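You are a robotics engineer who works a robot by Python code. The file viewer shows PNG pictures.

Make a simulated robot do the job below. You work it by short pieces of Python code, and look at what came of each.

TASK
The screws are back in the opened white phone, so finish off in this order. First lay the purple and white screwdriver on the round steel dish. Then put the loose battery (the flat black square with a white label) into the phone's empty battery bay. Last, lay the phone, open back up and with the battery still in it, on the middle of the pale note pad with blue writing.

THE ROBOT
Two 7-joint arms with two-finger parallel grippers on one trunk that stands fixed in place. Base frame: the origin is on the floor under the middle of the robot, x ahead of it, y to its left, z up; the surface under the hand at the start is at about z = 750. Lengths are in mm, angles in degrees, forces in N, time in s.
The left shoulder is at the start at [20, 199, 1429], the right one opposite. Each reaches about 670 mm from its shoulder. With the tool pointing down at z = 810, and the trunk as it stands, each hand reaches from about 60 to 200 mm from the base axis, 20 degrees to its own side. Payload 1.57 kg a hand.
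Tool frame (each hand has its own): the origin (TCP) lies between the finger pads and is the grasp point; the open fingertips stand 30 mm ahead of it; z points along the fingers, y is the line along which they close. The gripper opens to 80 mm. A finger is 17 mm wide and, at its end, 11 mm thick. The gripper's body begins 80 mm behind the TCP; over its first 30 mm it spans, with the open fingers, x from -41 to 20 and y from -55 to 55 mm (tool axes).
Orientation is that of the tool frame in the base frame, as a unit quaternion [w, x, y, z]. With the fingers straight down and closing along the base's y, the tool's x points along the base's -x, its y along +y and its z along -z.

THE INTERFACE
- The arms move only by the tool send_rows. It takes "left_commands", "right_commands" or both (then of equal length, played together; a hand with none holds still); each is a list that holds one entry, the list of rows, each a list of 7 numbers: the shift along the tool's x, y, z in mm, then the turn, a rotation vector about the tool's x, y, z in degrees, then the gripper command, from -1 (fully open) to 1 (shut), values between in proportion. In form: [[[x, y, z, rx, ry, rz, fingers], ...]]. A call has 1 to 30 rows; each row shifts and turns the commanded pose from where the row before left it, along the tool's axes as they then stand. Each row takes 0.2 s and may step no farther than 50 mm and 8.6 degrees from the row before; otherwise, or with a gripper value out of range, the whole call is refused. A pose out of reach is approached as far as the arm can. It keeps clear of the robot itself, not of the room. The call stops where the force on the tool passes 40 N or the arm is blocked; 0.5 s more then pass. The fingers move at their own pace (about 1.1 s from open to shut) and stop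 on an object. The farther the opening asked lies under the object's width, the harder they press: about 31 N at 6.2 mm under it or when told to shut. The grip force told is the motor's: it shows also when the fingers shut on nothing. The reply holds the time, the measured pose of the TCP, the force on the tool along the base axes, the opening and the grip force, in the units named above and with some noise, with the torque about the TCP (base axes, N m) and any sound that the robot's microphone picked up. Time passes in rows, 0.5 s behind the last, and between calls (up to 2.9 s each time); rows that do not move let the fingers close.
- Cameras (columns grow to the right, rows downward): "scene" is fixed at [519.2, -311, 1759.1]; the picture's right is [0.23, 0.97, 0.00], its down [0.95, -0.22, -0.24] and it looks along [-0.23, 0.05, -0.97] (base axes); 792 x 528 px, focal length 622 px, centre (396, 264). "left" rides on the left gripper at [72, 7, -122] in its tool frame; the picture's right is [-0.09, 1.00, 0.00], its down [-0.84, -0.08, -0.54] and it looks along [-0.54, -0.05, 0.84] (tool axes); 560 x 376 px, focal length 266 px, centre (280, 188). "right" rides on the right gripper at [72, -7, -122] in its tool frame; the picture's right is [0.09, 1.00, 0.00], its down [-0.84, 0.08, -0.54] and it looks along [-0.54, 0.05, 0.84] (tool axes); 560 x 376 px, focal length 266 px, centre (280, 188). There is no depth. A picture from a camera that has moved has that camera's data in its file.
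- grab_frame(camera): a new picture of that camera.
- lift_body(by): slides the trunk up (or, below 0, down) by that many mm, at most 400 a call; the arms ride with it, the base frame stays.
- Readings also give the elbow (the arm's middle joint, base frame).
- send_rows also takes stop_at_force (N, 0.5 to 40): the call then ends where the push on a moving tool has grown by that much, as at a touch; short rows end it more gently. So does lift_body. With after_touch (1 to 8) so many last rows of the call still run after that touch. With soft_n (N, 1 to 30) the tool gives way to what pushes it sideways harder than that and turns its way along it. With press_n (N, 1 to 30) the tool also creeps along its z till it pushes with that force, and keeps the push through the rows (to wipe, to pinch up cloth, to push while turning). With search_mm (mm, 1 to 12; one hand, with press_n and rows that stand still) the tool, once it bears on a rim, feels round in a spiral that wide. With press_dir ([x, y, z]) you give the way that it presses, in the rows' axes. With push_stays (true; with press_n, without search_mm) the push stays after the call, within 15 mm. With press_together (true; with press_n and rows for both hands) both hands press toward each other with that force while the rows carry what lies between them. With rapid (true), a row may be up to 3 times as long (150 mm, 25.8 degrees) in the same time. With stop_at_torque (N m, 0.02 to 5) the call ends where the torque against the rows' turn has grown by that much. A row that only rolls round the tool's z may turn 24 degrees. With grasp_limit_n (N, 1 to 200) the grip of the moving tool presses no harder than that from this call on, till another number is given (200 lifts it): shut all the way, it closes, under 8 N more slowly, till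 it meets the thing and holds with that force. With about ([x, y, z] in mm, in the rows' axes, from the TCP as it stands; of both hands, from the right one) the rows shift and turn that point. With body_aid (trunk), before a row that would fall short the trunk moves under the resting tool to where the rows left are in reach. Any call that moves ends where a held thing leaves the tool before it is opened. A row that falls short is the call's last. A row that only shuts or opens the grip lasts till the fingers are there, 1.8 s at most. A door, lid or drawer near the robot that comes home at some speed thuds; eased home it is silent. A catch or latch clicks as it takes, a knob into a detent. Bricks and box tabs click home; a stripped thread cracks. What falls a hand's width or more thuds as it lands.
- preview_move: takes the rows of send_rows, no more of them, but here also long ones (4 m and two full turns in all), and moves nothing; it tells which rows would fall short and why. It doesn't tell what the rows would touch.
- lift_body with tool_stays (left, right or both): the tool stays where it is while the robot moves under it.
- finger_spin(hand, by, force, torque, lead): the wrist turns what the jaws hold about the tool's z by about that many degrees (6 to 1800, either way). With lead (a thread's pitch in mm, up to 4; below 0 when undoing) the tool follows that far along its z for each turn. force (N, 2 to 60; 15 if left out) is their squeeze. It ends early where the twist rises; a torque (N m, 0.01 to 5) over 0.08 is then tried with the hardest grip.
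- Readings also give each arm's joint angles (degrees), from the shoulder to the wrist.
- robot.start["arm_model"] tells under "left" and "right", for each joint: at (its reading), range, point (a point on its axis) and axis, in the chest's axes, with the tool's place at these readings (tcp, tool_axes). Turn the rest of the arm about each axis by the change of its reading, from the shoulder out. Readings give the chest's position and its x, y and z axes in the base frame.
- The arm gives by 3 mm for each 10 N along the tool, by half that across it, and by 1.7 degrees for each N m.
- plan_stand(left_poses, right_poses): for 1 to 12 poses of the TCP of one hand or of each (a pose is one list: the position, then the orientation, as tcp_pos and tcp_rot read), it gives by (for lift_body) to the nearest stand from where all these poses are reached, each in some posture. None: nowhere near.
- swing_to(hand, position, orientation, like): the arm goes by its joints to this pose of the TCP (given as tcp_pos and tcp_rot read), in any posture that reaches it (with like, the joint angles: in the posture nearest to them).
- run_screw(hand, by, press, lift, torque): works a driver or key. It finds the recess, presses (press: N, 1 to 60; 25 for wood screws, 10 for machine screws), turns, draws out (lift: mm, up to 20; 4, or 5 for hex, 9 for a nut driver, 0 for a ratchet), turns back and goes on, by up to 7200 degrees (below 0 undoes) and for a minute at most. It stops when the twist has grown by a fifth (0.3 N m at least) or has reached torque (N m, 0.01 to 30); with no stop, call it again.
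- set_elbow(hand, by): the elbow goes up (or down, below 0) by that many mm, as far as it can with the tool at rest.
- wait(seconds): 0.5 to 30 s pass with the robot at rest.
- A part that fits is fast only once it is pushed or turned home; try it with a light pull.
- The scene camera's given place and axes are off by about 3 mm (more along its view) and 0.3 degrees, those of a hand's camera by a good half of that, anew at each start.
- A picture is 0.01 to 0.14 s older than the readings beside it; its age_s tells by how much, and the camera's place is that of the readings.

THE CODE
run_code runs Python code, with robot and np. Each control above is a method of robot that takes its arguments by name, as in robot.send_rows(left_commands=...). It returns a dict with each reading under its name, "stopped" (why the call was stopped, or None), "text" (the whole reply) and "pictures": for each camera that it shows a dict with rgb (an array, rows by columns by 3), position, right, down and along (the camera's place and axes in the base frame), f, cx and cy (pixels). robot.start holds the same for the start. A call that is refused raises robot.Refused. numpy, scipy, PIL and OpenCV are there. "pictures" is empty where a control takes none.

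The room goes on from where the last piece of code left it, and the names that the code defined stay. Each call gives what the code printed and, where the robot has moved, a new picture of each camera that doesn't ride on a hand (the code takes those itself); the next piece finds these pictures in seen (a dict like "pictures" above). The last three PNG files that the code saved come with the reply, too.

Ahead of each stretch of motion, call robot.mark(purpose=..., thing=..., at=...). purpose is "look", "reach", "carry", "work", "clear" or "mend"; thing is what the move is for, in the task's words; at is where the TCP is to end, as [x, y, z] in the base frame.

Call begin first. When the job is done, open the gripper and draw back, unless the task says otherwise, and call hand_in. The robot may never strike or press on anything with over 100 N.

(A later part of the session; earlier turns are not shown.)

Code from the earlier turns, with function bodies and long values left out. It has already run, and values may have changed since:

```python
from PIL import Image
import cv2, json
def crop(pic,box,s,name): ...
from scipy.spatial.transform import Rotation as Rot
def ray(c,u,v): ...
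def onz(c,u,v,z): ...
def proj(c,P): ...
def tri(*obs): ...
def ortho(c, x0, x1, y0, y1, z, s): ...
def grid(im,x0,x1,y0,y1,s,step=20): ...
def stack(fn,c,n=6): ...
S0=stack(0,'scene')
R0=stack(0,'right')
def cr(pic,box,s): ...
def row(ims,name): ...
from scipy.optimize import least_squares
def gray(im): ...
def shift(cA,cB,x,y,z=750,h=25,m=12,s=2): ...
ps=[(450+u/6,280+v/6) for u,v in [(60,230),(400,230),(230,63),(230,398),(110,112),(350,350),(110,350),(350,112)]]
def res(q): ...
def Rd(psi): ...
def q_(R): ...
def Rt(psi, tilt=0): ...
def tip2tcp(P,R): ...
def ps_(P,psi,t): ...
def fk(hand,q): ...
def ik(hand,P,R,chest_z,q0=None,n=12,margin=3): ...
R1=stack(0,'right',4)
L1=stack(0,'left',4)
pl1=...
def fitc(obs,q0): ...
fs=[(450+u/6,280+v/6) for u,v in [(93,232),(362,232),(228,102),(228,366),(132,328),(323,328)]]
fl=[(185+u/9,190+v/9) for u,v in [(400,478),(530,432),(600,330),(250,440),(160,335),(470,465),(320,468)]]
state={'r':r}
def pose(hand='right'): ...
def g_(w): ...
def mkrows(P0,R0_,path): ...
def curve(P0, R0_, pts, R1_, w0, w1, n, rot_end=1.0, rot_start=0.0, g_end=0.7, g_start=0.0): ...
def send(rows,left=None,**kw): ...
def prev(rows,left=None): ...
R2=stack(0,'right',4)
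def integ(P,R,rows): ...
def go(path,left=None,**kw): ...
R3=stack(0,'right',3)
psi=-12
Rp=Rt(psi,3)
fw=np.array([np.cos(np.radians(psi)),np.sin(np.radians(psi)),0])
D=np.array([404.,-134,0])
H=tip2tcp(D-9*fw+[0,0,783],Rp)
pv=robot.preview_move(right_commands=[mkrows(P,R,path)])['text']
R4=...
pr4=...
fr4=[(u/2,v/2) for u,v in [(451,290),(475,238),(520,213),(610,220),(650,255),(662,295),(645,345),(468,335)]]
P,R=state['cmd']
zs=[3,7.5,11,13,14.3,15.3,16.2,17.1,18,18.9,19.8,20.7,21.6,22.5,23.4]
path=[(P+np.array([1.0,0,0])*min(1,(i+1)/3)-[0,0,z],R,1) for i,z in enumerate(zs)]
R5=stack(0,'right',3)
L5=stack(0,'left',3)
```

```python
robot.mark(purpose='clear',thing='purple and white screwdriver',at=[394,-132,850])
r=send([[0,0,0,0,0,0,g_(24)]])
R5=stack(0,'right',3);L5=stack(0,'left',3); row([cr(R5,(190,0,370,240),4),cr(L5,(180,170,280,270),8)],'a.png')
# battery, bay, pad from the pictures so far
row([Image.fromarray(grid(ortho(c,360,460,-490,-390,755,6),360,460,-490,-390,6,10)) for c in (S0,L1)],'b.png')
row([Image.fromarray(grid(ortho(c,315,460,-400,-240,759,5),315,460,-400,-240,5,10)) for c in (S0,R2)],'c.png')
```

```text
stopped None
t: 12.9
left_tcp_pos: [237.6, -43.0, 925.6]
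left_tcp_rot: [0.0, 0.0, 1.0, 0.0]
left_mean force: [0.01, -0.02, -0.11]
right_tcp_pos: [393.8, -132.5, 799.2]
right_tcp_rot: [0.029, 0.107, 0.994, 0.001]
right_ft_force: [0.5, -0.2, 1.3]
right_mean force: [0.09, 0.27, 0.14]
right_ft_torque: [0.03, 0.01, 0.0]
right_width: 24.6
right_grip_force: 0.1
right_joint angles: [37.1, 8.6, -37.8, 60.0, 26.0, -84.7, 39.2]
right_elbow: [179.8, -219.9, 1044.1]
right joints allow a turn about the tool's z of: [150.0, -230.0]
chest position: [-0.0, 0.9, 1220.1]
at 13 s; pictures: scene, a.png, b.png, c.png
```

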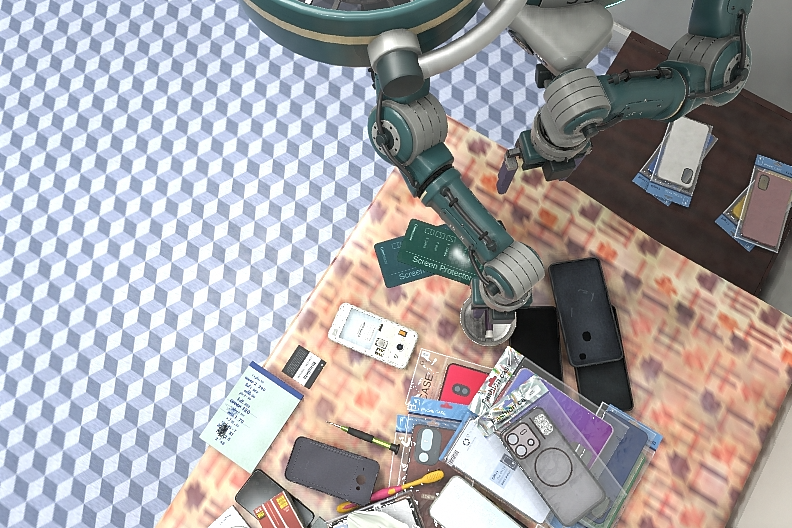

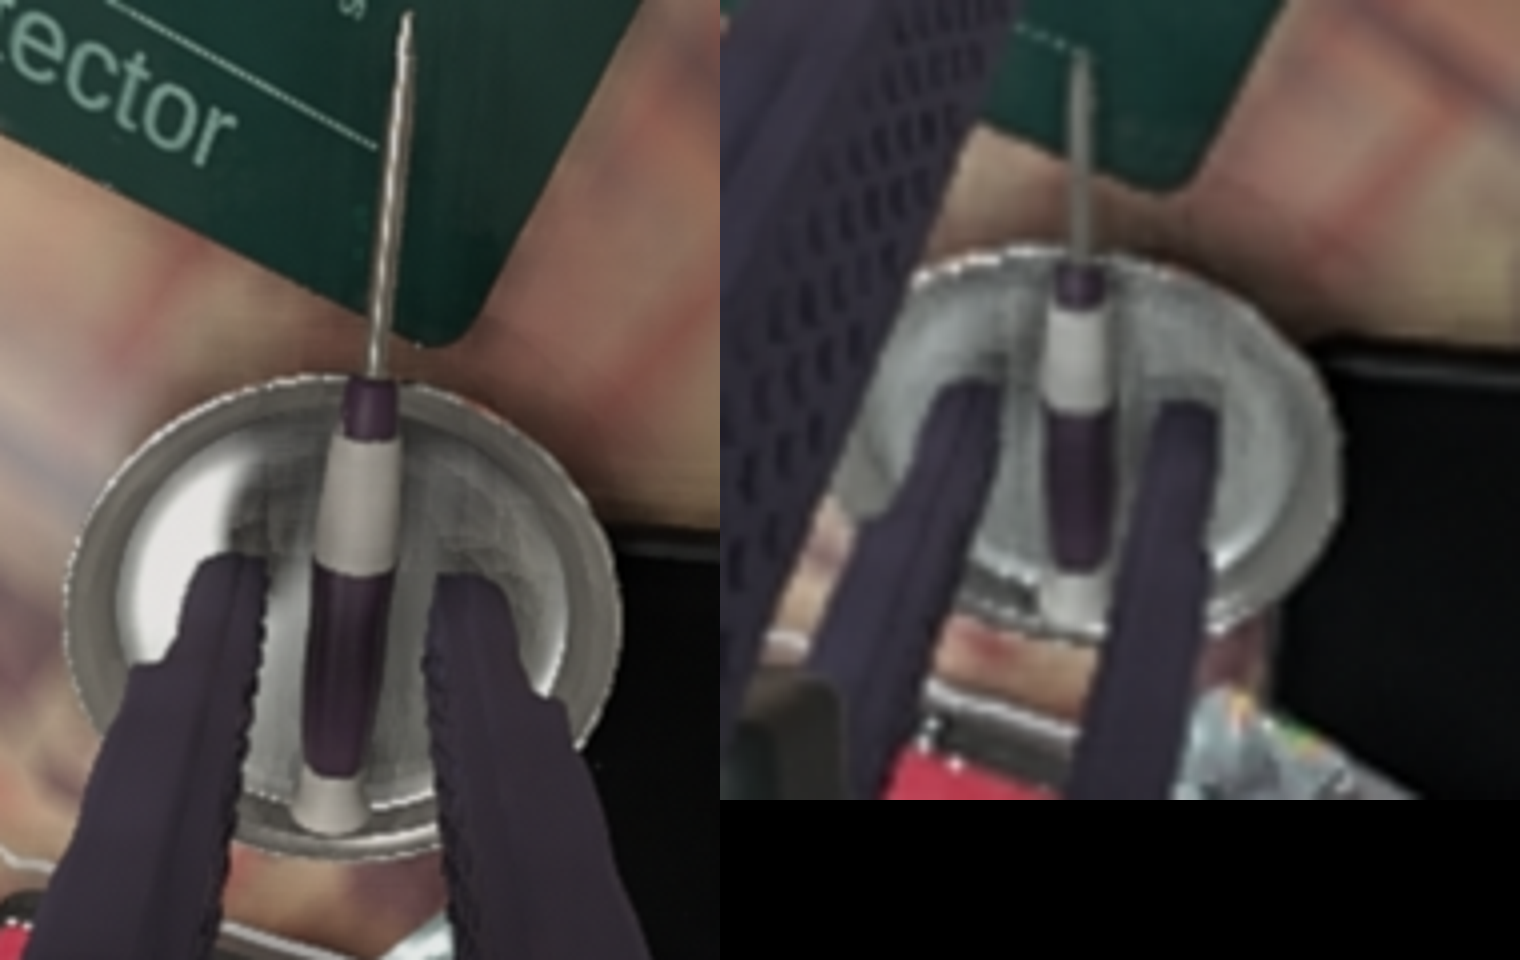

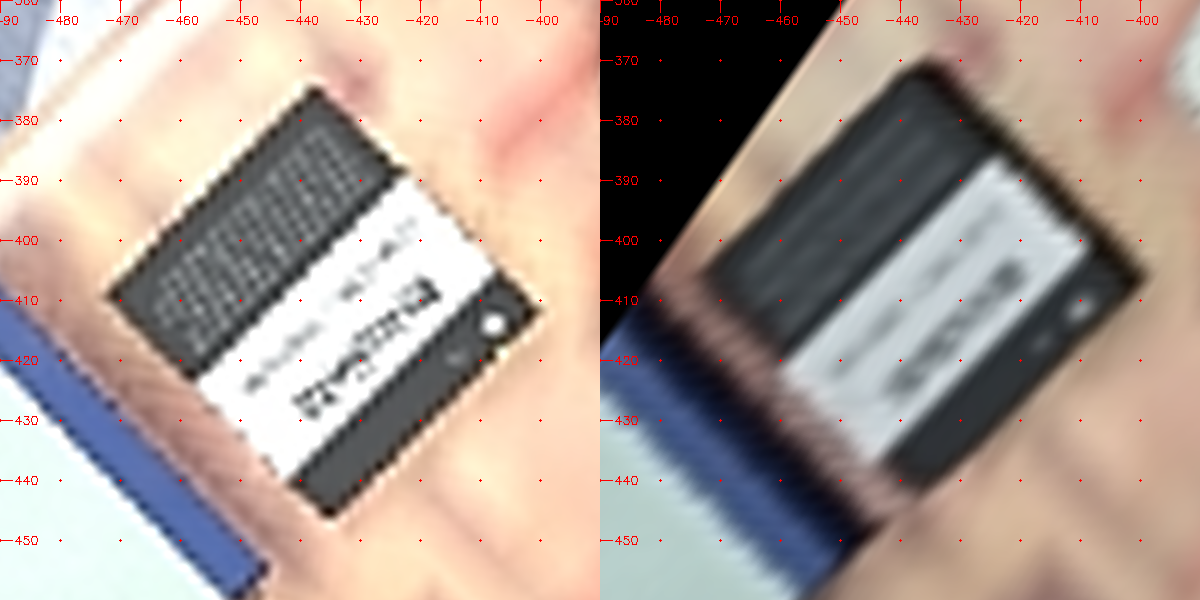

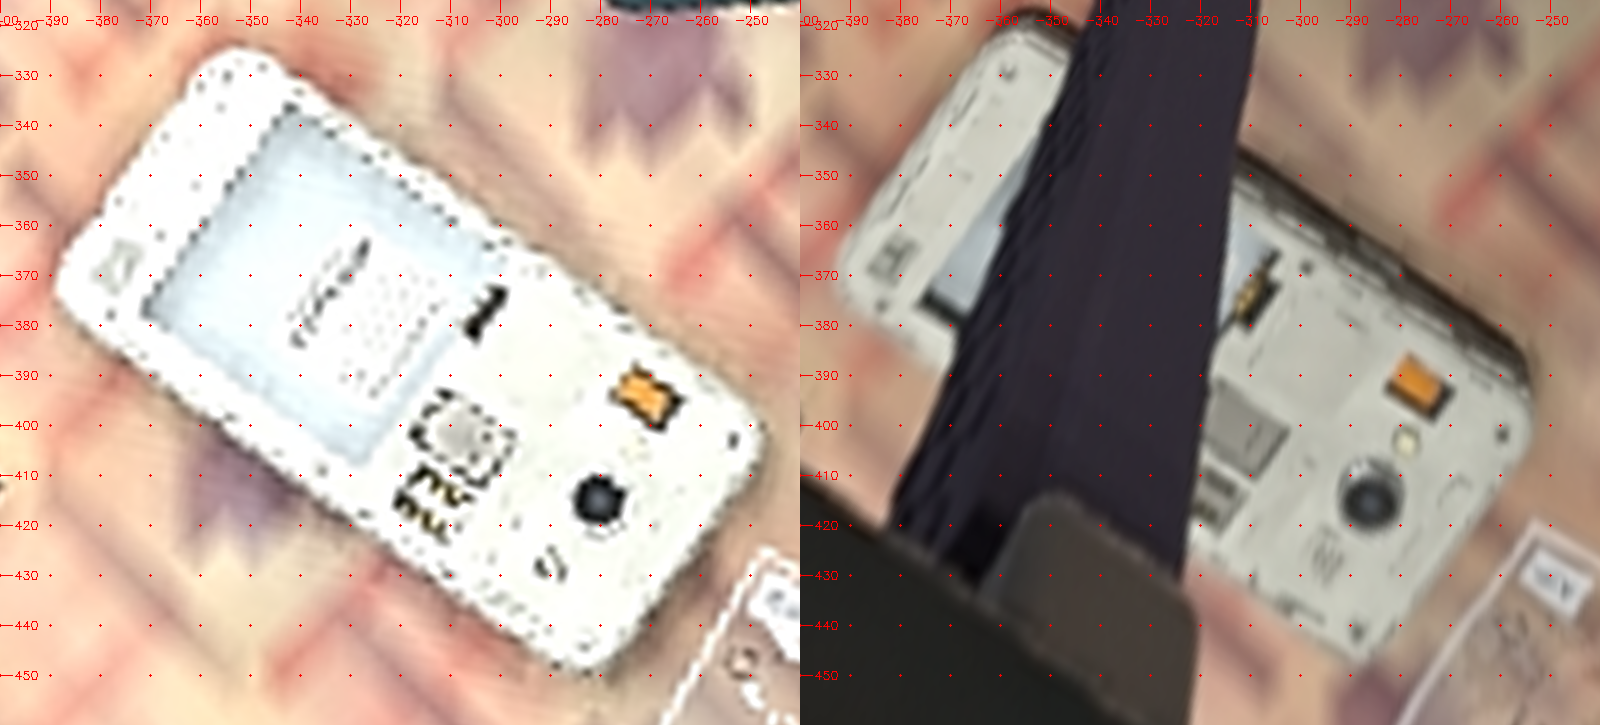

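```python
def stack(fn,c,n=6):
    qs=[robot.grab_frame(camera=c)['pictures'][c] for i in range(n)]
    q=dict(qs[0]); q['rgb']=np.mean([a['rgb'].astype(float) for a in qs],0).round().astype('uint8')
    for k in('position','right','down','along'): q[k]=np.mean([a[k] for a in qs],0)
    return q
S1=stack(0,'scene',4)
im=np.array(cr(S1,(430,0,670,160),5))
for x in (0,60,120):
    for z in range(750,1150,50):
        u,v=proj(S1,[x,0,z]); a=(int((u-430)*5),int(v*5)); cv2.circle(im,a,3,(255,0,0),-1); cv2.putText(im,f'{x},{z}',(a[0]+4,a[1]),0,.4,(255,0,0),1)
Image.fromarray(im).save('a.png')
for t in (3,4,5,6,8):
    for by in (-340,-370,-400):
        R=Rt(-45,t); e,q=ik('right',tip2tcp((411,-439,752),R),R,1428+by,q0=[50,43,-25,50,42,-88,34],n=1,margin=1); print(t,by,round(e,1),q.round())
```

```text
3 -340 0.0 [ 61.  38. -27.  30.  41. -87.  25.]
3 -370 0.0 [ 61.  41. -27.  37.  41. -93.  27.]
3 -400 0.0 [ 64.  42. -27.  41.  42. -99.  28.]
4 -340 0.0 [ 58.  39. -27.  36.  41. -88.  27.]
4 -370 0.0 [ 59.  42. -26.  42.  42. -94.  29.]
4 -400 0.0 [ 62.  43. -26.  45.  42. -99.  30.]
5 -340 0.0 [ 56.  40. -26.  40.  42. -88.  29.]
5 -370 0.0 [ 57.  43. -26.  45.  42. -94.  30.]
5 -400 0.0 [ 60.  44. -26.  48.  42. -99.  31.]
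6 -340 0.0 [ 53.  41. -26.  44.  42. -88.  31.]
6 -370 0.0 [ 55.  43. -26.  49.  43. -94.  32.]
6 -400 0.0 [ 58.  45. -25.  52.  43. -99.  33.]
8 -340 0.0 [ 50.  43. -25.  50.  42. -88.  34.]
8 -370 0.0 [ 52.  45. -25.  55.  43. -94.  35.]
8 -400 0.0 [ 55.  46. -25.  57.  43. -99.  35.]
at 13 s; pictures: a.png
```

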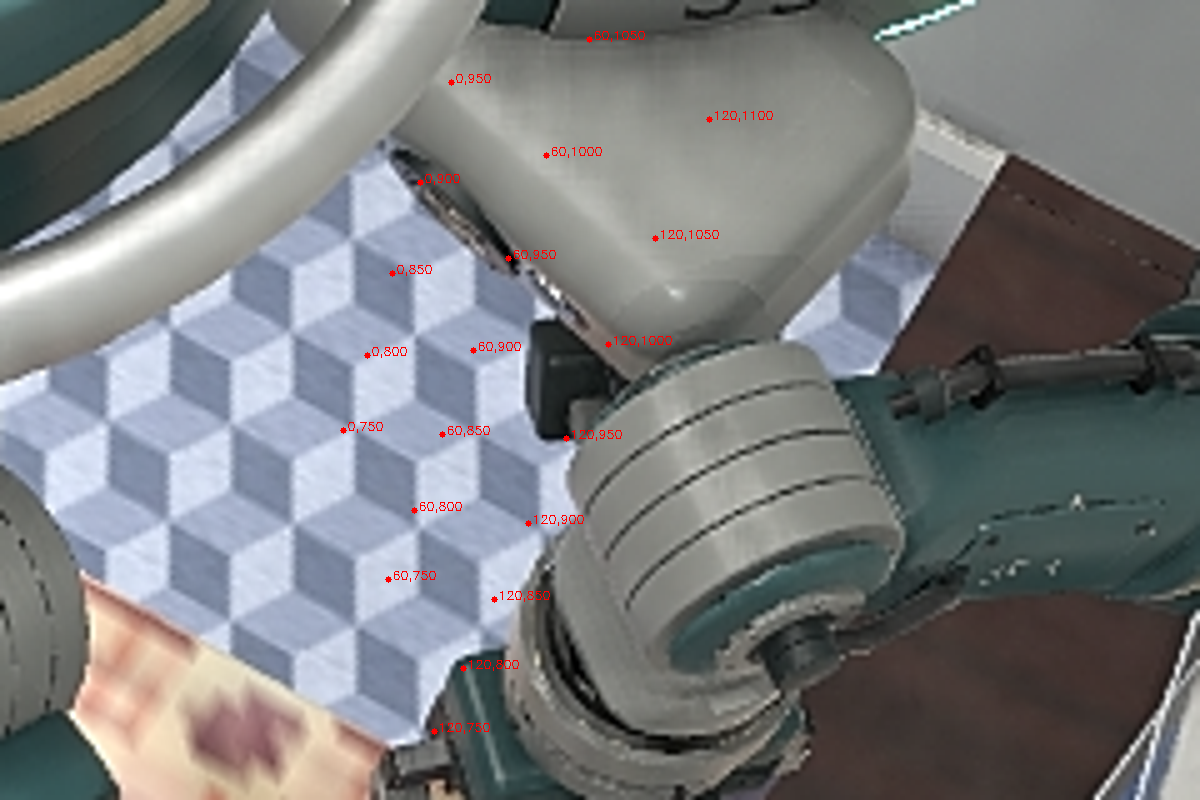

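```python
P,R=state['cmd']; Rv=Rt(-38,6); Hv=np.array([378.,-322,965])
path=curve(P,R,[P+[0,0,110],Hv],Rv,24,68,10,rot_start=.2,g_start=.3)
PL,RL=pose('left')
for tgt in ([237,-43,1030],[260,30,1030],[270,90,1030]):
    lp=curve(PL,RL,[np.array(tgt,float)],RL,80,80,10); lrows=mkrows(PL,RL,lp)
    prev(mkrows(P,R,path),lrows)
```

```text
35.5 4.0 left hand would fall short: row 2, 3, 4, 5, 6, 7, 8, 9, 10 (row 2: the arm would meet the robot's body; short by 3.0 mm and 0.0 degrees; the last pose is in reach with the trunk moved by -50.0 mm; with body_aid the robot looks for a place from which the rows are in reach)
35.5 4.0 left hand would fall short: row 2, 3, 4, 5, 6, 7, 8, 9, 10 (row 2: the arm would meet the robot's body; short by 4.0 mm and 0.0 degrees; another posture of the arm reaches the last pose; with body_aid the robot looks for a place from which the rows are in reach)
35.5 4.0 left hand would fall short: row 2, 3, 4, 5, 6, 7, 8, 9, 10 (row 2: the arm would meet the robot's body; short by 4.0 mm and 0.0 degrees; another posture of the arm reaches the last pose; with body_aid the robot looks for a place from which the rows are in reach)
at 13 s; pictures: scene
```

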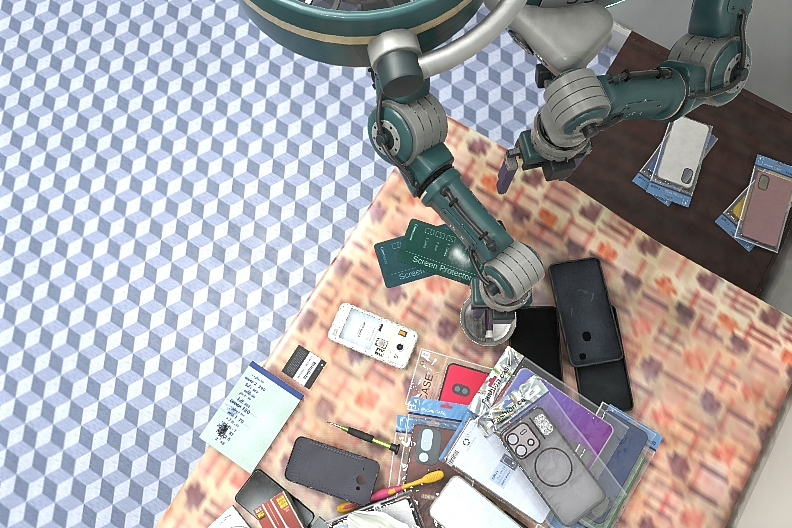

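```python
for c1,tgt,Rl in (([260,60,926],[290,170,1010],RL),([280,60,926],[310,170,1010],Rt(0,20)),([280,40,926],[320,120,1000],Rt(0,20))):
    lp=curve(PL,RL,[np.array(c1,float),np.array(tgt,float)],Rl,80,80,10); lrows=mkrows(PL,RL,lp)
    prev(mkrows(P,R,path),lrows)
```

```text
35.5 4.0 every row is in reach
35.5 4.0 every row is in reach
35.5 4.0 every row is in reach
at 13 s; pictures: scene
```

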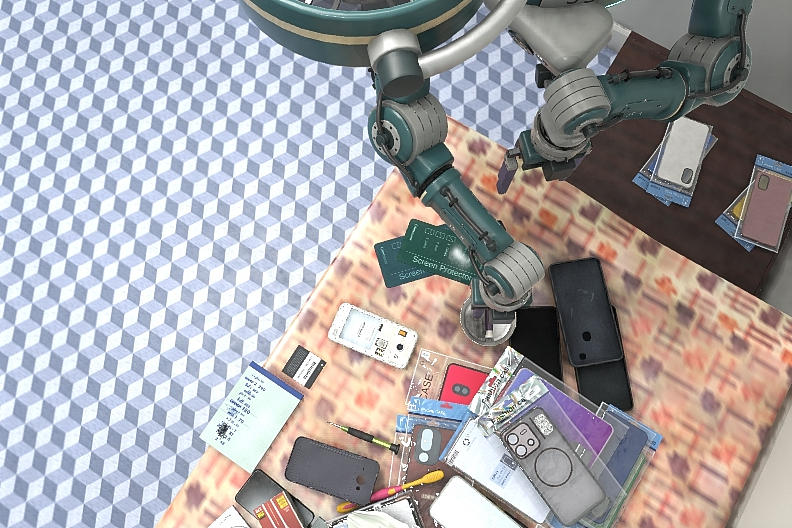

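```python
Hv=np.array([378.,-345,960])
path=curve(P,R,[P+[0,0,110],Hv],Rv,24,68,10,rot_start=.2,g_start=.3)
lp=curve(PL,RL,[np.array([260.,60,926]),np.array([290.,170,1010])],RL,80,80,10); lrows=mkrows(PL,RL,lp)
pv=robot.preview_move(right_commands=[mkrows(P,R,path)],left_commands=[lrows])['text']; print(pv)
if 'every row' in pv:
    robot.mark(purpose='reach',thing='loose battery',at=[409,-437,782])
    r=go(path,lrows)
    R6=stack(0,'right',4)
    if not r['stopped']:
        r=robot.lift_body(by=-130); state['r']=r; print(r['text'])
        state['cmd']=(state['cmd'][0]-[0,0,130],state['cmd'][1])
        R7=stack(0,'right',8); cr(R7,(0,0,560,376),2).save('right.png'); cr(R6,(0,0,560,376),2).save('a.png')
```

```text
every row is in reach
stopped None
t: 15.5
left_tcp_pos: [289.1, 169.0, 1009.5]
left_tcp_rot: [0.0, 0.0, 1.0, 0.0]
right_tcp_pos: [378.3, -344.7, 960.6]
right_tcp_rot: [0.049, 0.323, 0.945, -0.019]
right_ft_force: [0.1, 1.1, 0.5]
right_ft_torque: [0.0, 0.03, 0.0]
right_width: 68.5
right_grip_force: 0.1
right_joint angles: [43.4, 49.9, -30.1, 87.3, 54.5, -103.7, 53.8]
right_elbow: [146.5, -374.1, 1116.1]
left joints allow a turn about the tool's z of: [240.0, -100.0]
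right joints allow a turn about the tool's z of: [130.0, -230.0]
chest position: [-0.1, 0.9, 1220.6]
cmd [ 378. -345.  960.] err [0.3 0.3 0.6] [-0.2   0.13  0.25]
t: 17.8
left_tcp_pos: [288.3, 168.8, 880.1]
left_tcp_rot: [0.0, 0.0, 1.0, 0.0]
left_ft_force: [-0.2, 0.3, -0.8]
left_ft_torque: [-0.05, -0.01, -0.05]
left_width: 80.1
left_grip_force: 0.1
left_joint angles: [70.9, 48.4, -67.3, 121.4, 83.3, -103.4, 69.8]
left_elbow: [189.8, 362.2, 1042.5]
right_tcp_pos: [377.7, -344.4, 831.5]
right_tcp_rot: [0.05, 0.323, 0.945, -0.019]
right_ft_force: [-0.2, -0.6, -0.8]
right_ft_torque: [0.01, -0.03, 0.0]
right_width: 68.5
right_grip_force: 0.0
right_joint angles: [43.3, 49.9, -29.8, 87.4, 54.4, -103.9, 53.7]
right_elbow: [147.8, -374.1, 986.1]
trunk travel left (down, up): [-466.0, 774.0]
chest position: [-0.8, -0.2, 1090.6]
chest axes: [[1.0, 0.0, 0.0], [0.0, 1.0, 0.0], [0.0, 0.0, 1.0]]
at 18 s; pictures: scene, right.png, a.png
```

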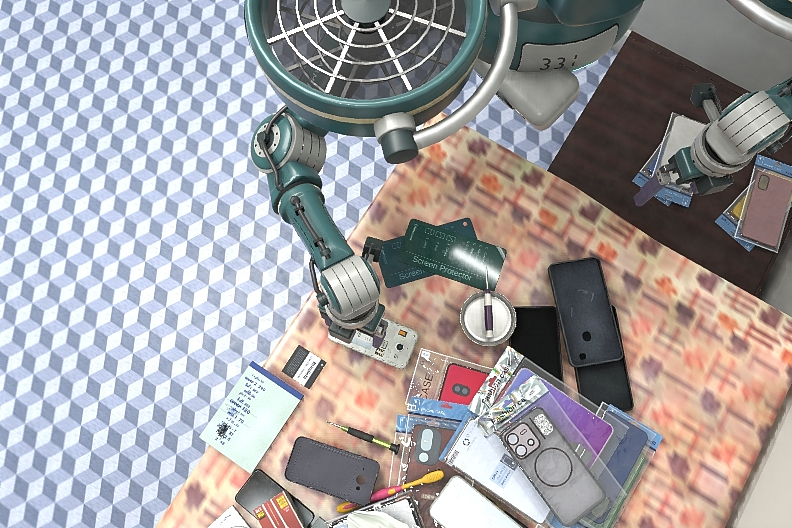

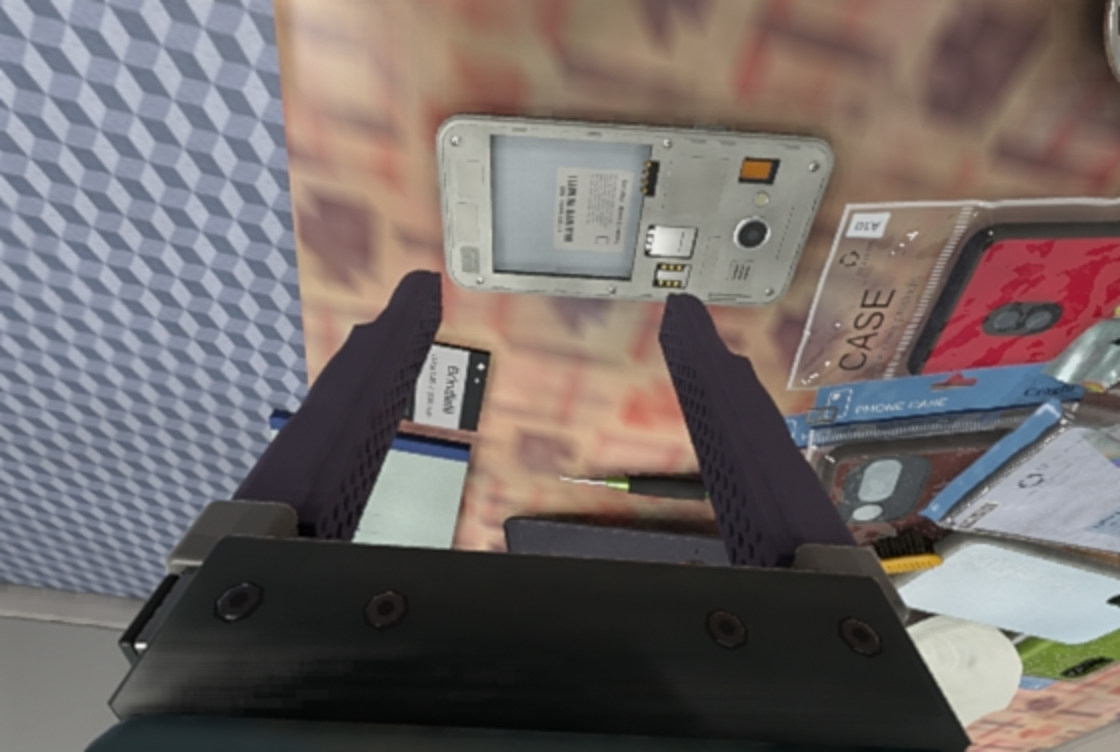

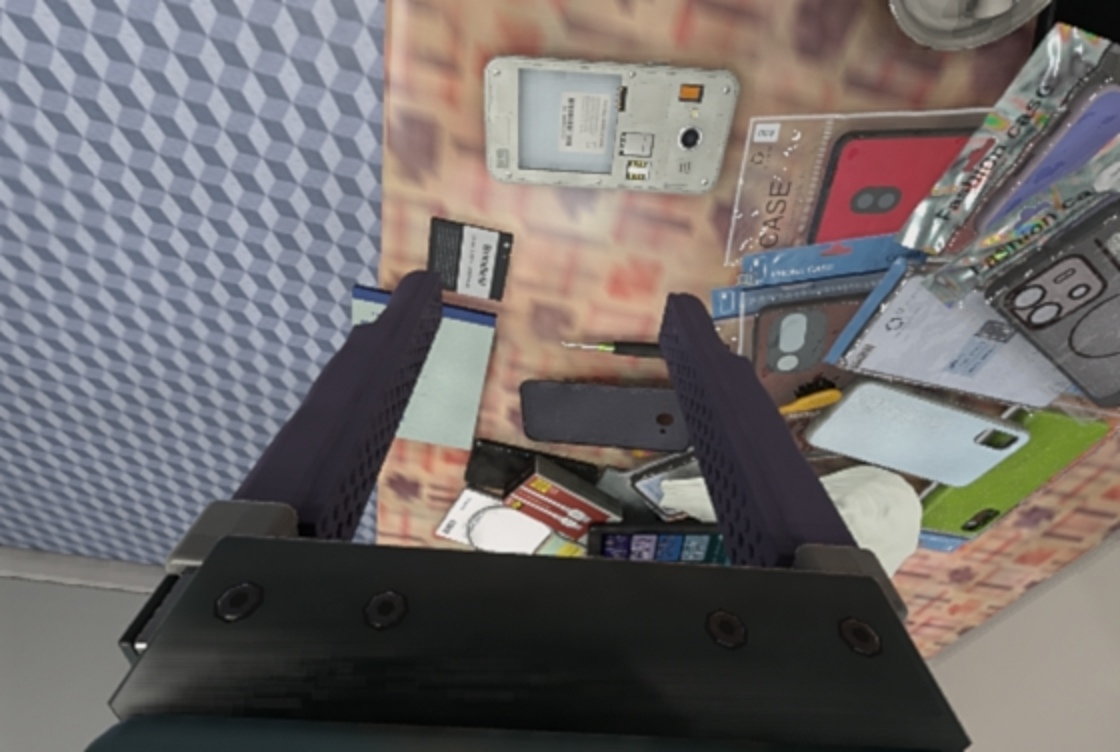

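```python
row([cr(R7,(210,50,425,160),7)],'a.png')
pics={'R0':R0,'R1':R1,'R2':R2,'R3':R3,'R4':R4,'R5':R5,'R6':R6,'R7':R7}
def corr(c,x):
    B=np.array([c['right'],c['down'],c['along']]).T; B=Rot.from_matrix(B).as_matrix()
    B2=B@Rot.from_rotvec(x[3:6],degrees=True).as_matrix(); d=dict(c)
    d['position']=np.array(c['position'])+B@x[:3]; d['right'],d['down'],d['along']=B2.T; return d
# cloth points
pts=[(x,y) for x in range(130,520,22) for y in range(-470,20,22)]
Sx=ortho(S0,100,560,-500,50,750,1).astype(int)
cloth=((Sx[...,0]-Sx[...,2]>12)&(Sx[...,0]>120)&(Sx[...,1]>80)).astype('uint8'); cloth=cv2.erode(cv2.morphologyEx(cloth,cv2.MORPH_CLOSE,np.ones((5,5))),np.ones((41,41)))
pts=[(x,y) for x,y in pts if cloth[x-100,y+500]]
def vis(c,x,y):
    o=ortho(c,x-20,x+20,y-20,y+20,750,1).astype(int); w=(np.array([x,y,750])-c['position'])@c['along']
    return w>0 and (o[...,0]>85).mean()>.985
obs=[]
names=list(pics)
for x,y in pts:
    v=[n for n in names if vis(pics[n],x,y)]
    for i in range(len(v)):
        for j in range(i+1,len(v)):
            s,sc=shift(pics[v[i]],pics[v[j]],x,y,750,h=14,m=6,s=2)
            if sc>.9 and np.abs(s).max()<5.5: obs.append((v[i],proj(pics[v[i]],[x,y,750]),v[j],proj(pics[v[j]],[x+s[0],y+s[1],750])))
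print(len(pts),len(obs))
def res(x):
    cs={n:corr(pics[n],x[:6]) for n in names}
    out=[]
    for a,ua,b,ub in obs:
        ia,ib=names.index(a),names.index(b)
        out+=list((onz(cs[a],*ua,x[6])[:2]+x[7+2*ia:9+2*ia]-onz(cs[b],*ub,x[6])[:2]-x[7+2*ib:9+2*ib])/0.6)
    return np.r_[out,x[:3]/1.7,x[3:6]/.17,(x[6]-750)/.3,x[7:]/.3]
f=least_squares(res,np.r_[np.zeros(6),750,np.zeros(16)],loss='soft_l1'); print(f.x.round(2),np.std(f.fun[:2*len(obs)])*.6); XC=f.x[:6]
row([cr(R7,(195,125,235,185),12),cr(R7,(320,135,360,195),12)],'b.png')
```

```text
84 157
[ 1.4800e+00 -2.3000e-01 -5.5000e-01  1.3000e-01  2.0000e-01 -2.0000e-01
  7.5001e+02 -7.0000e-02  1.4000e-01  3.2000e-01  3.0000e-02 -6.0000e-02
  2.8000e-01 -4.0000e-02  6.2000e-01 -1.0000e-01 -2.0000e-02 -5.1000e-01
 -1.2100e+00  1.9300e+00 -8.1000e-01  0.0000e+00 -4.0000e-02] 0.5008682103619312
at 18 s; pictures: a.png, b.png
```

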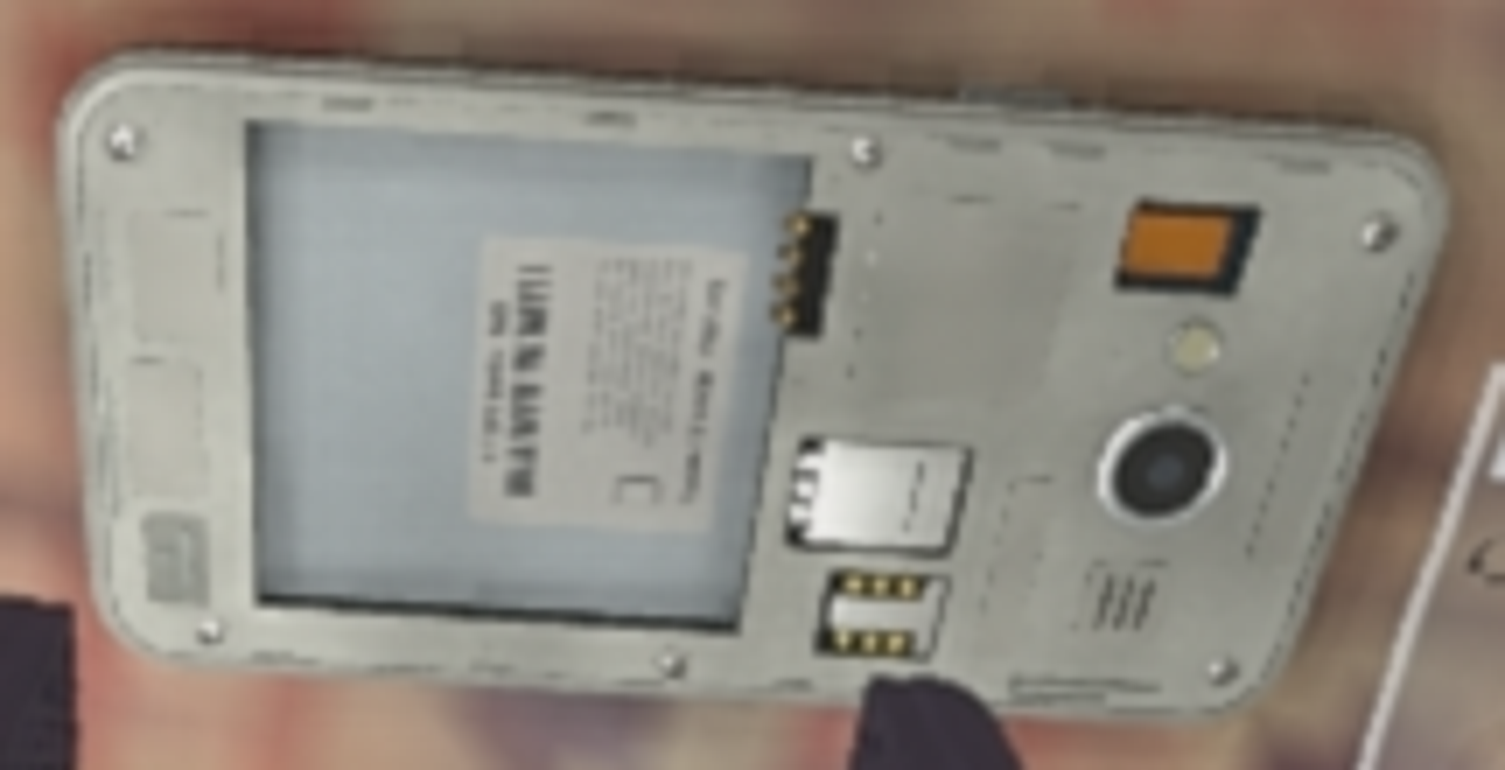

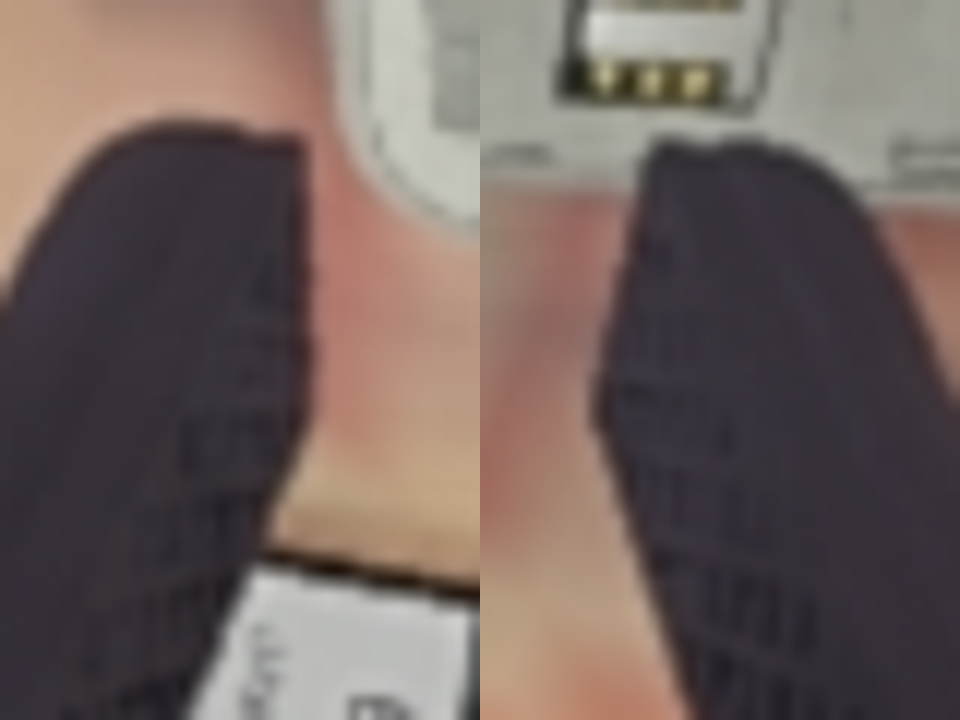

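```python
C={n:corr(pics[n],XC) for n in names}
def tool_pt(c_raw,P,R,u,v,z=30):
    o,d=ray(corr(c_raw,XC),u,v); o=R.inv().apply(o-P); d=R.inv().apply(d); return o+d*(z-o[2])/d[2]
P7,Q7=pose()
for u,v in [(195+307/12,125+138/12),(195+312/12,125+415/12),(320+(645-480)/12,135+140/12),(320+(592-480)/12,135+400/12)]: print(tool_pt(R7,P7,Q7,u,v).round(1))
# height of the phone's back against the cloth beside it
for a,b in (('R7','R2'),('R7','R4'),('R7','R6'),('R7','R5')):
    print(a,b,'cloth',shift(C[a],C[b],350,-250,750,h=18,m=6)[0].round(1),[ (z,shift(C[a],C[b],405,-284,z,h=16,m=8,s=3)[0].round(1).tolist()) for z in (757,759,761)])
for z in (758,759,760):
    K=np.array([onz(C['R7'],210+u/7,50+v/7,z) for u,v in [(245,120),(813,155),(741,636),(257,604)]])
    E=np.roll(K,-1,0)-K; print(z,K.mean(0).round(1),np.linalg.norm(E,axis=1).round(1),np.degrees(np.arctan2(E[:,1],E[:,0])).round(1))
row([cr(R6,(205,100,265,160),12),cr(R7,(200,160,255,225),11)],'a.png')
```

```text
[  7.3 -36.1  30. ]
[ -8.4 -36.2  30. ]
[ 7.4 33.9 30. ]
[-8.  34.1 30. ]
R7 R2 cloth [-3.5  1.7] [(757, [2.2, 0.2]), (759, [0.3, 0.4]), (761, [-1.7, 0.6])]
R7 R4 cloth [-4.1  2.3] [(757, [0.2, -1.6]), (759, [0.2, 0.4]), (761, [0.2, 2.4])]
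R7 R6 cloth [ 4.  -3.9] [(757, [-1.9, 1.1]), (759, [-1.5, 1.2]), (761, [-1.0, 1.3])]
R7 R5 cloth [-3.4  3.2] [(757, [0.8, -0.4]), (759, [0.8, 1.8]), (761, [0.7, 4.0])]
758 [ 371.4 -337.5  758. ] [54.4 51.9 54.8 51.2] [  54.7  -35.  -126.   144.6]
759 [ 371.  -337.3  759. ] [54.1 51.6 54.5 51. ] [  54.7  -35.  -126.   144.6]
760 [ 370.7 -337.1  760. ] [53.8 51.3 54.2 50.7] [  54.7  -35.  -126.   144.6]
at 18 s; pictures: a.png
```

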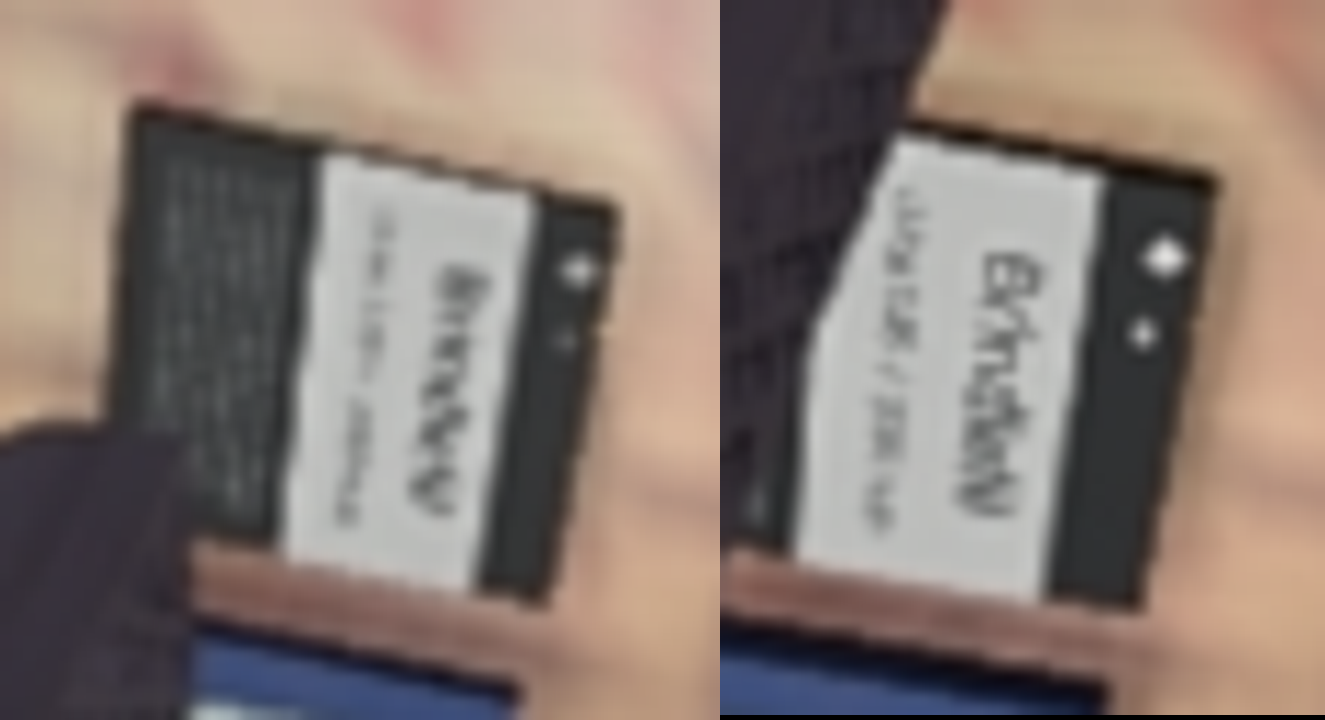

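```python
a=onz(C['R7'],200+(1221-720)/11,160+172/11,750); b=onz(C['R7'],200+(1140-720)/11,160+612/11,754); print(a.round(1),b.round(1),np.linalg.norm((a-b)[:2]),np.degrees(np.arctan2(*(b-a)[1::-1])))
K=np.array([onz(C['R6'],205+u/12,100+v/12,z) for u,v,z in [(130,100,750),(622,203,750),(550,606,754)]]); E=np.diff(K,axis=0); print(K.round(1),np.linalg.norm(E[:,:2],axis=1),np.degrees(np.arctan2(E[:,1],E[:,0])),(K[0]+K[2])/2)
P,R=state['cmd']; Rb=Rt(-44.5,5); B=np.array([410.8,-439.0,750]); H=tip2tcp(B+[0,0,22],Rb)
path=curve(P,R,[H+[-4,8,28],H],Rb,68,64,7); prev(mkrows(P,R,path))
prev(mkrows(P,R,path+[(H-[0,0,21],Rb,g_(64))]))
```

```text
[ 410.8 -402.6  750. ] [ 445.1 -437.1  754. ] 48.63670128179666 -45.114549473491735
[[ 371.5 -439.1  750. ]
 [ 408.6 -401.5  750. ]
 [ 443.2 -436.1  754. ]] [52.76736285 48.89391758] [ 45.33662865 -44.97062939] [ 407.32880924 -437.56842288  752.        ]
20.0 1.2 every row is in reach
21.0 1.2 every row is in reach
at 18 s; pictures: scene
```

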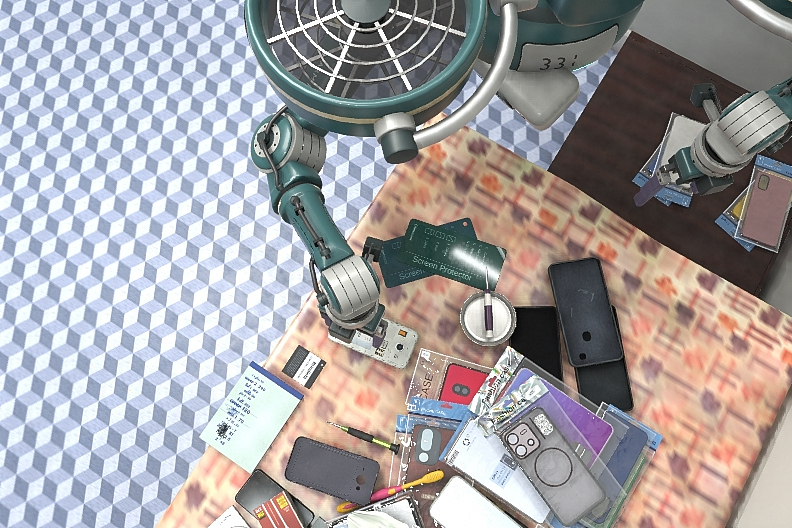

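```python
B=np.array([410.0,-437.9,750])
for t in (3,4,5):
    Rb=Rt(-45,t); H=tip2tcp(B+[0,0,16],Rb)
    path=curve(P,R,[H+[-4,8,30],H],Rb,68,63,7)
    pv=robot.preview_move(right_commands=[mkrows(P,R,path+[(H+[3,-3,-17],Rb,g_(63))])])['text']; print(t,pv)
    if 'every row' in pv: break
TB=t
robot.mark(purpose='reach',thing='loose battery',at=[float(a) for a in (H-[0,0,15]).round()])
r=go(path)
R8=stack(0,'right',8); cr(R8,(170,60,390,220),6).save('right.png')
```

```text
3 every row is in reach
stopped None
t: 19.6
left_tcp_pos: [289.3, 169.6, 879.2]
left_tcp_rot: [0.0, 0.0, 1.0, 0.0]
right_tcp_pos: [408.9, -438.0, 798.0]
right_tcp_rot: [0.022, 0.381, 0.924, -0.011]
right_ft_force: [-0.1, 0.1, 0.0]
right_ft_torque: [-0.02, 0.0, 0.0]
right_width: 63.3
right_grip_force: 0.1
right_joint angles: [61.3, 41.2, -33.7, 35.6, 47.2, -89.3, 27.8]
right_elbow: [196.8, -346.7, 1017.8]
right joints allow a turn about the tool's z of: [150.0, -200.0]
chest position: [-0.9, -0.2, 1090.6]
cmd [ 408.9 -436.8  796. ] err [ 0.  -1.2  2. ] [-0.01  0.28  0.18]
at 20 s; pictures: scene, right.png
```

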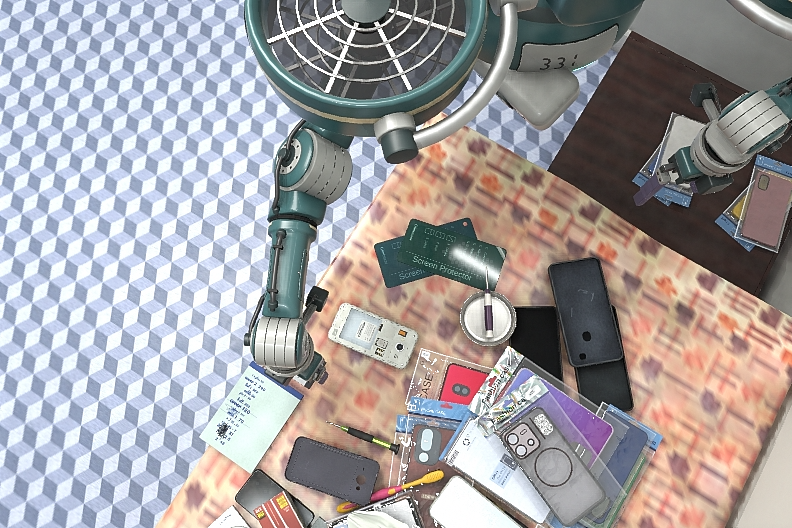

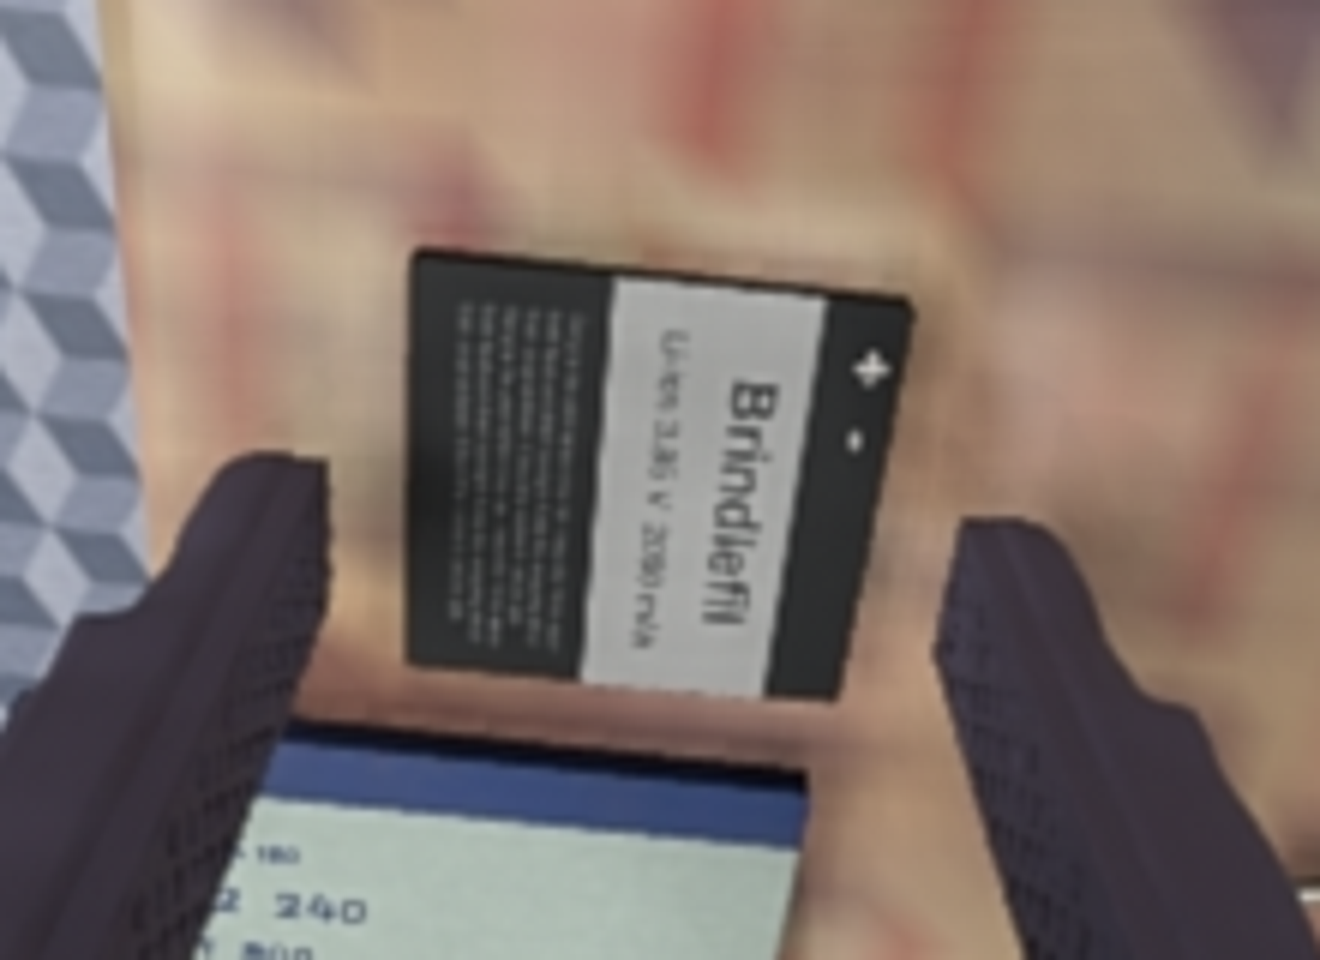

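```python
from scipy.ndimage import map_coordinates
def edge(c,a,b,sign=0,w=3.0,n=25,ch=None):
    g=c['rgb'].astype(float); g=g.mean(2) if ch is None else g@np.array(ch,float)
    a=np.array(a,float);b=np.array(b,float);t=(b-a)/np.linalg.norm(b-a);nn=np.array([-t[1],t[0]]);s=np.arange(-w,w+.01,.1);o=[]
    for k in np.linspace(.08,.92,n):
        q=a+(b-a)*k+s[:,None]*nn; pr=map_coordinates(g,[q[:,1]-.5,q[:,0]-.5],order=3); d=np.gradient(pr); d=np.abs(d) if sign==0 else d*sign
        i=d.argmax(); m=(d>d[i]*.5)&(np.abs(s-s[i])<1.5); o.append((k,(s[m]*d[m]).sum()/d[m].sum()))
    o=np.array(o); f=least_squares(lambda x:x[0]+x[1]*o[:,0]-o[:,1],[0,0],loss='soft_l1',f_scale=.2).x
    return a+nn*f[0], b+nn*(f[0]+f[1])
def isect(l1,l2):
    A=np.array([l1[1]-l1[0],l2[0]-l2[1]]).T[:2]; t=np.linalg.solve(A,(l2[0]-l1[0])[:2]); return l1[0]+t[0]*(l1[1]-l1[0])
def px(o,s): return lambda u,v:(o[0]+u/s,o[1]+v/s)
XC2=XC.copy(); XC2[0]+=1.0
def l3(c,l,z): cc=corr(c,XC2); return [onz(cc,*l[0],z),onz(cc,*l[1],z)]
p8=px((170,60),6); P8,Q8=pose()
e=[edge(R8,p8(413,246),p8(914,294)),edge(R8,p8(914,310),p8(838,702)),edge(R8,p8(838,702),p8(406,664)),edge(R8,p8(406,664),p8(411,258))]
lab=edge(R8,p8(615,275),p8(828,298),sign=1,w=1.5)
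for zt in (753.5,754,754.5,755):
    ls=[l3(R8,e[0],750)]+[l3(R8,x,zt) for x in e[1:]]
    K=np.array([isect(ls[i-1],ls[i])[:2] for i in range(4)]); E=np.roll(K,-1,0)-K
    lb=np.mean(l3(R8,lab,zt),0)[:2]; nrm=E[1]/np.linalg.norm(E[1])
    print(zt,K.mean(0).round(1),np.linalg.norm(E,axis=1).round(1),np.degrees(np.arctan2(E[:,1],E[:,0])).round(1),'label edge - bottom edge',round((lb-(K[0]+K[1])/2)@nrm,2))
for u,v in [p8(328,462),p8(330,590),p8(963,520),p8(935,650)]:
    o,d=ray(corr(R8,XC2),u,v); o=Q8.inv().apply(o-P8); d=Q8.inv().apply(d); print((o+d*(30-o[2])/d[2]).round(1))
print(P8+Q8.apply([0,0,30]))
p7=px((210,50),7); cs=[p7(245,120),p7(813,155),p7(741,636),p7(257,604)]
eb=[edge(R7,cs[0],cs[1],sign=-1,w=2),edge(R7,p7(785,345),cs[2],sign=1,w=2),edge(R7,cs[2],cs[3],sign=-1,w=2),edge(R7,cs[3],cs[0],sign=-1,w=2)]
ls=[l3(R7,x,758.8) for x in eb]; KB=np.array([isect(ls[i-1],ls[i])[:2] for i in range(4)]); E=np.roll(KB,-1,0)-KB
print('bay',KB.round(1),KB.mean(0).round(1),np.linalg.norm(E,axis=1).round(1),np.degrees(np.arctan2(E[:,1],E[:,0])).round(1))
```

```text
753.5 [ 411.2 -437.9] [53.1 48.3 53.2 50.1] [  43.1  -45.  -134.9  134.8] label edge - bottom edge -0.68
754 [ 411.1 -437.8] [52.9 47.9 53.  49.8] [  43.1  -45.  -134.9  134.8] label edge - bottom edge -0.85
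754.5 [ 410.9 -437.7] [52.8 47.6 52.9 49.4] [  43.1  -45.  -134.9  134.8] label edge - bottom edge -1.02
755 [ 410.8 -437.6] [52.6 47.3 52.7 49.1] [  43.1  -45.  -134.9  134.8] label edge - bottom edge -1.18
[  8.3 -30.7  30. ]
[ -6.2 -30.7  30. ]
[ 8.2 34.8 30. ]
[-7.2 34.8 30. ]
[ 409.86866365 -439.11326988  768.03631663]
bay [[ 334.8 -343.9]
 [ 366.  -300. ]
 [ 407.8 -330.2]
 [ 376.6 -373.8]] [ 371.3 -337. ] [53.8 51.5 53.6 51.4] [  54.6  -35.8 -125.5  144.5]
at 20 s; pictures: none, as the robot has not moved
```

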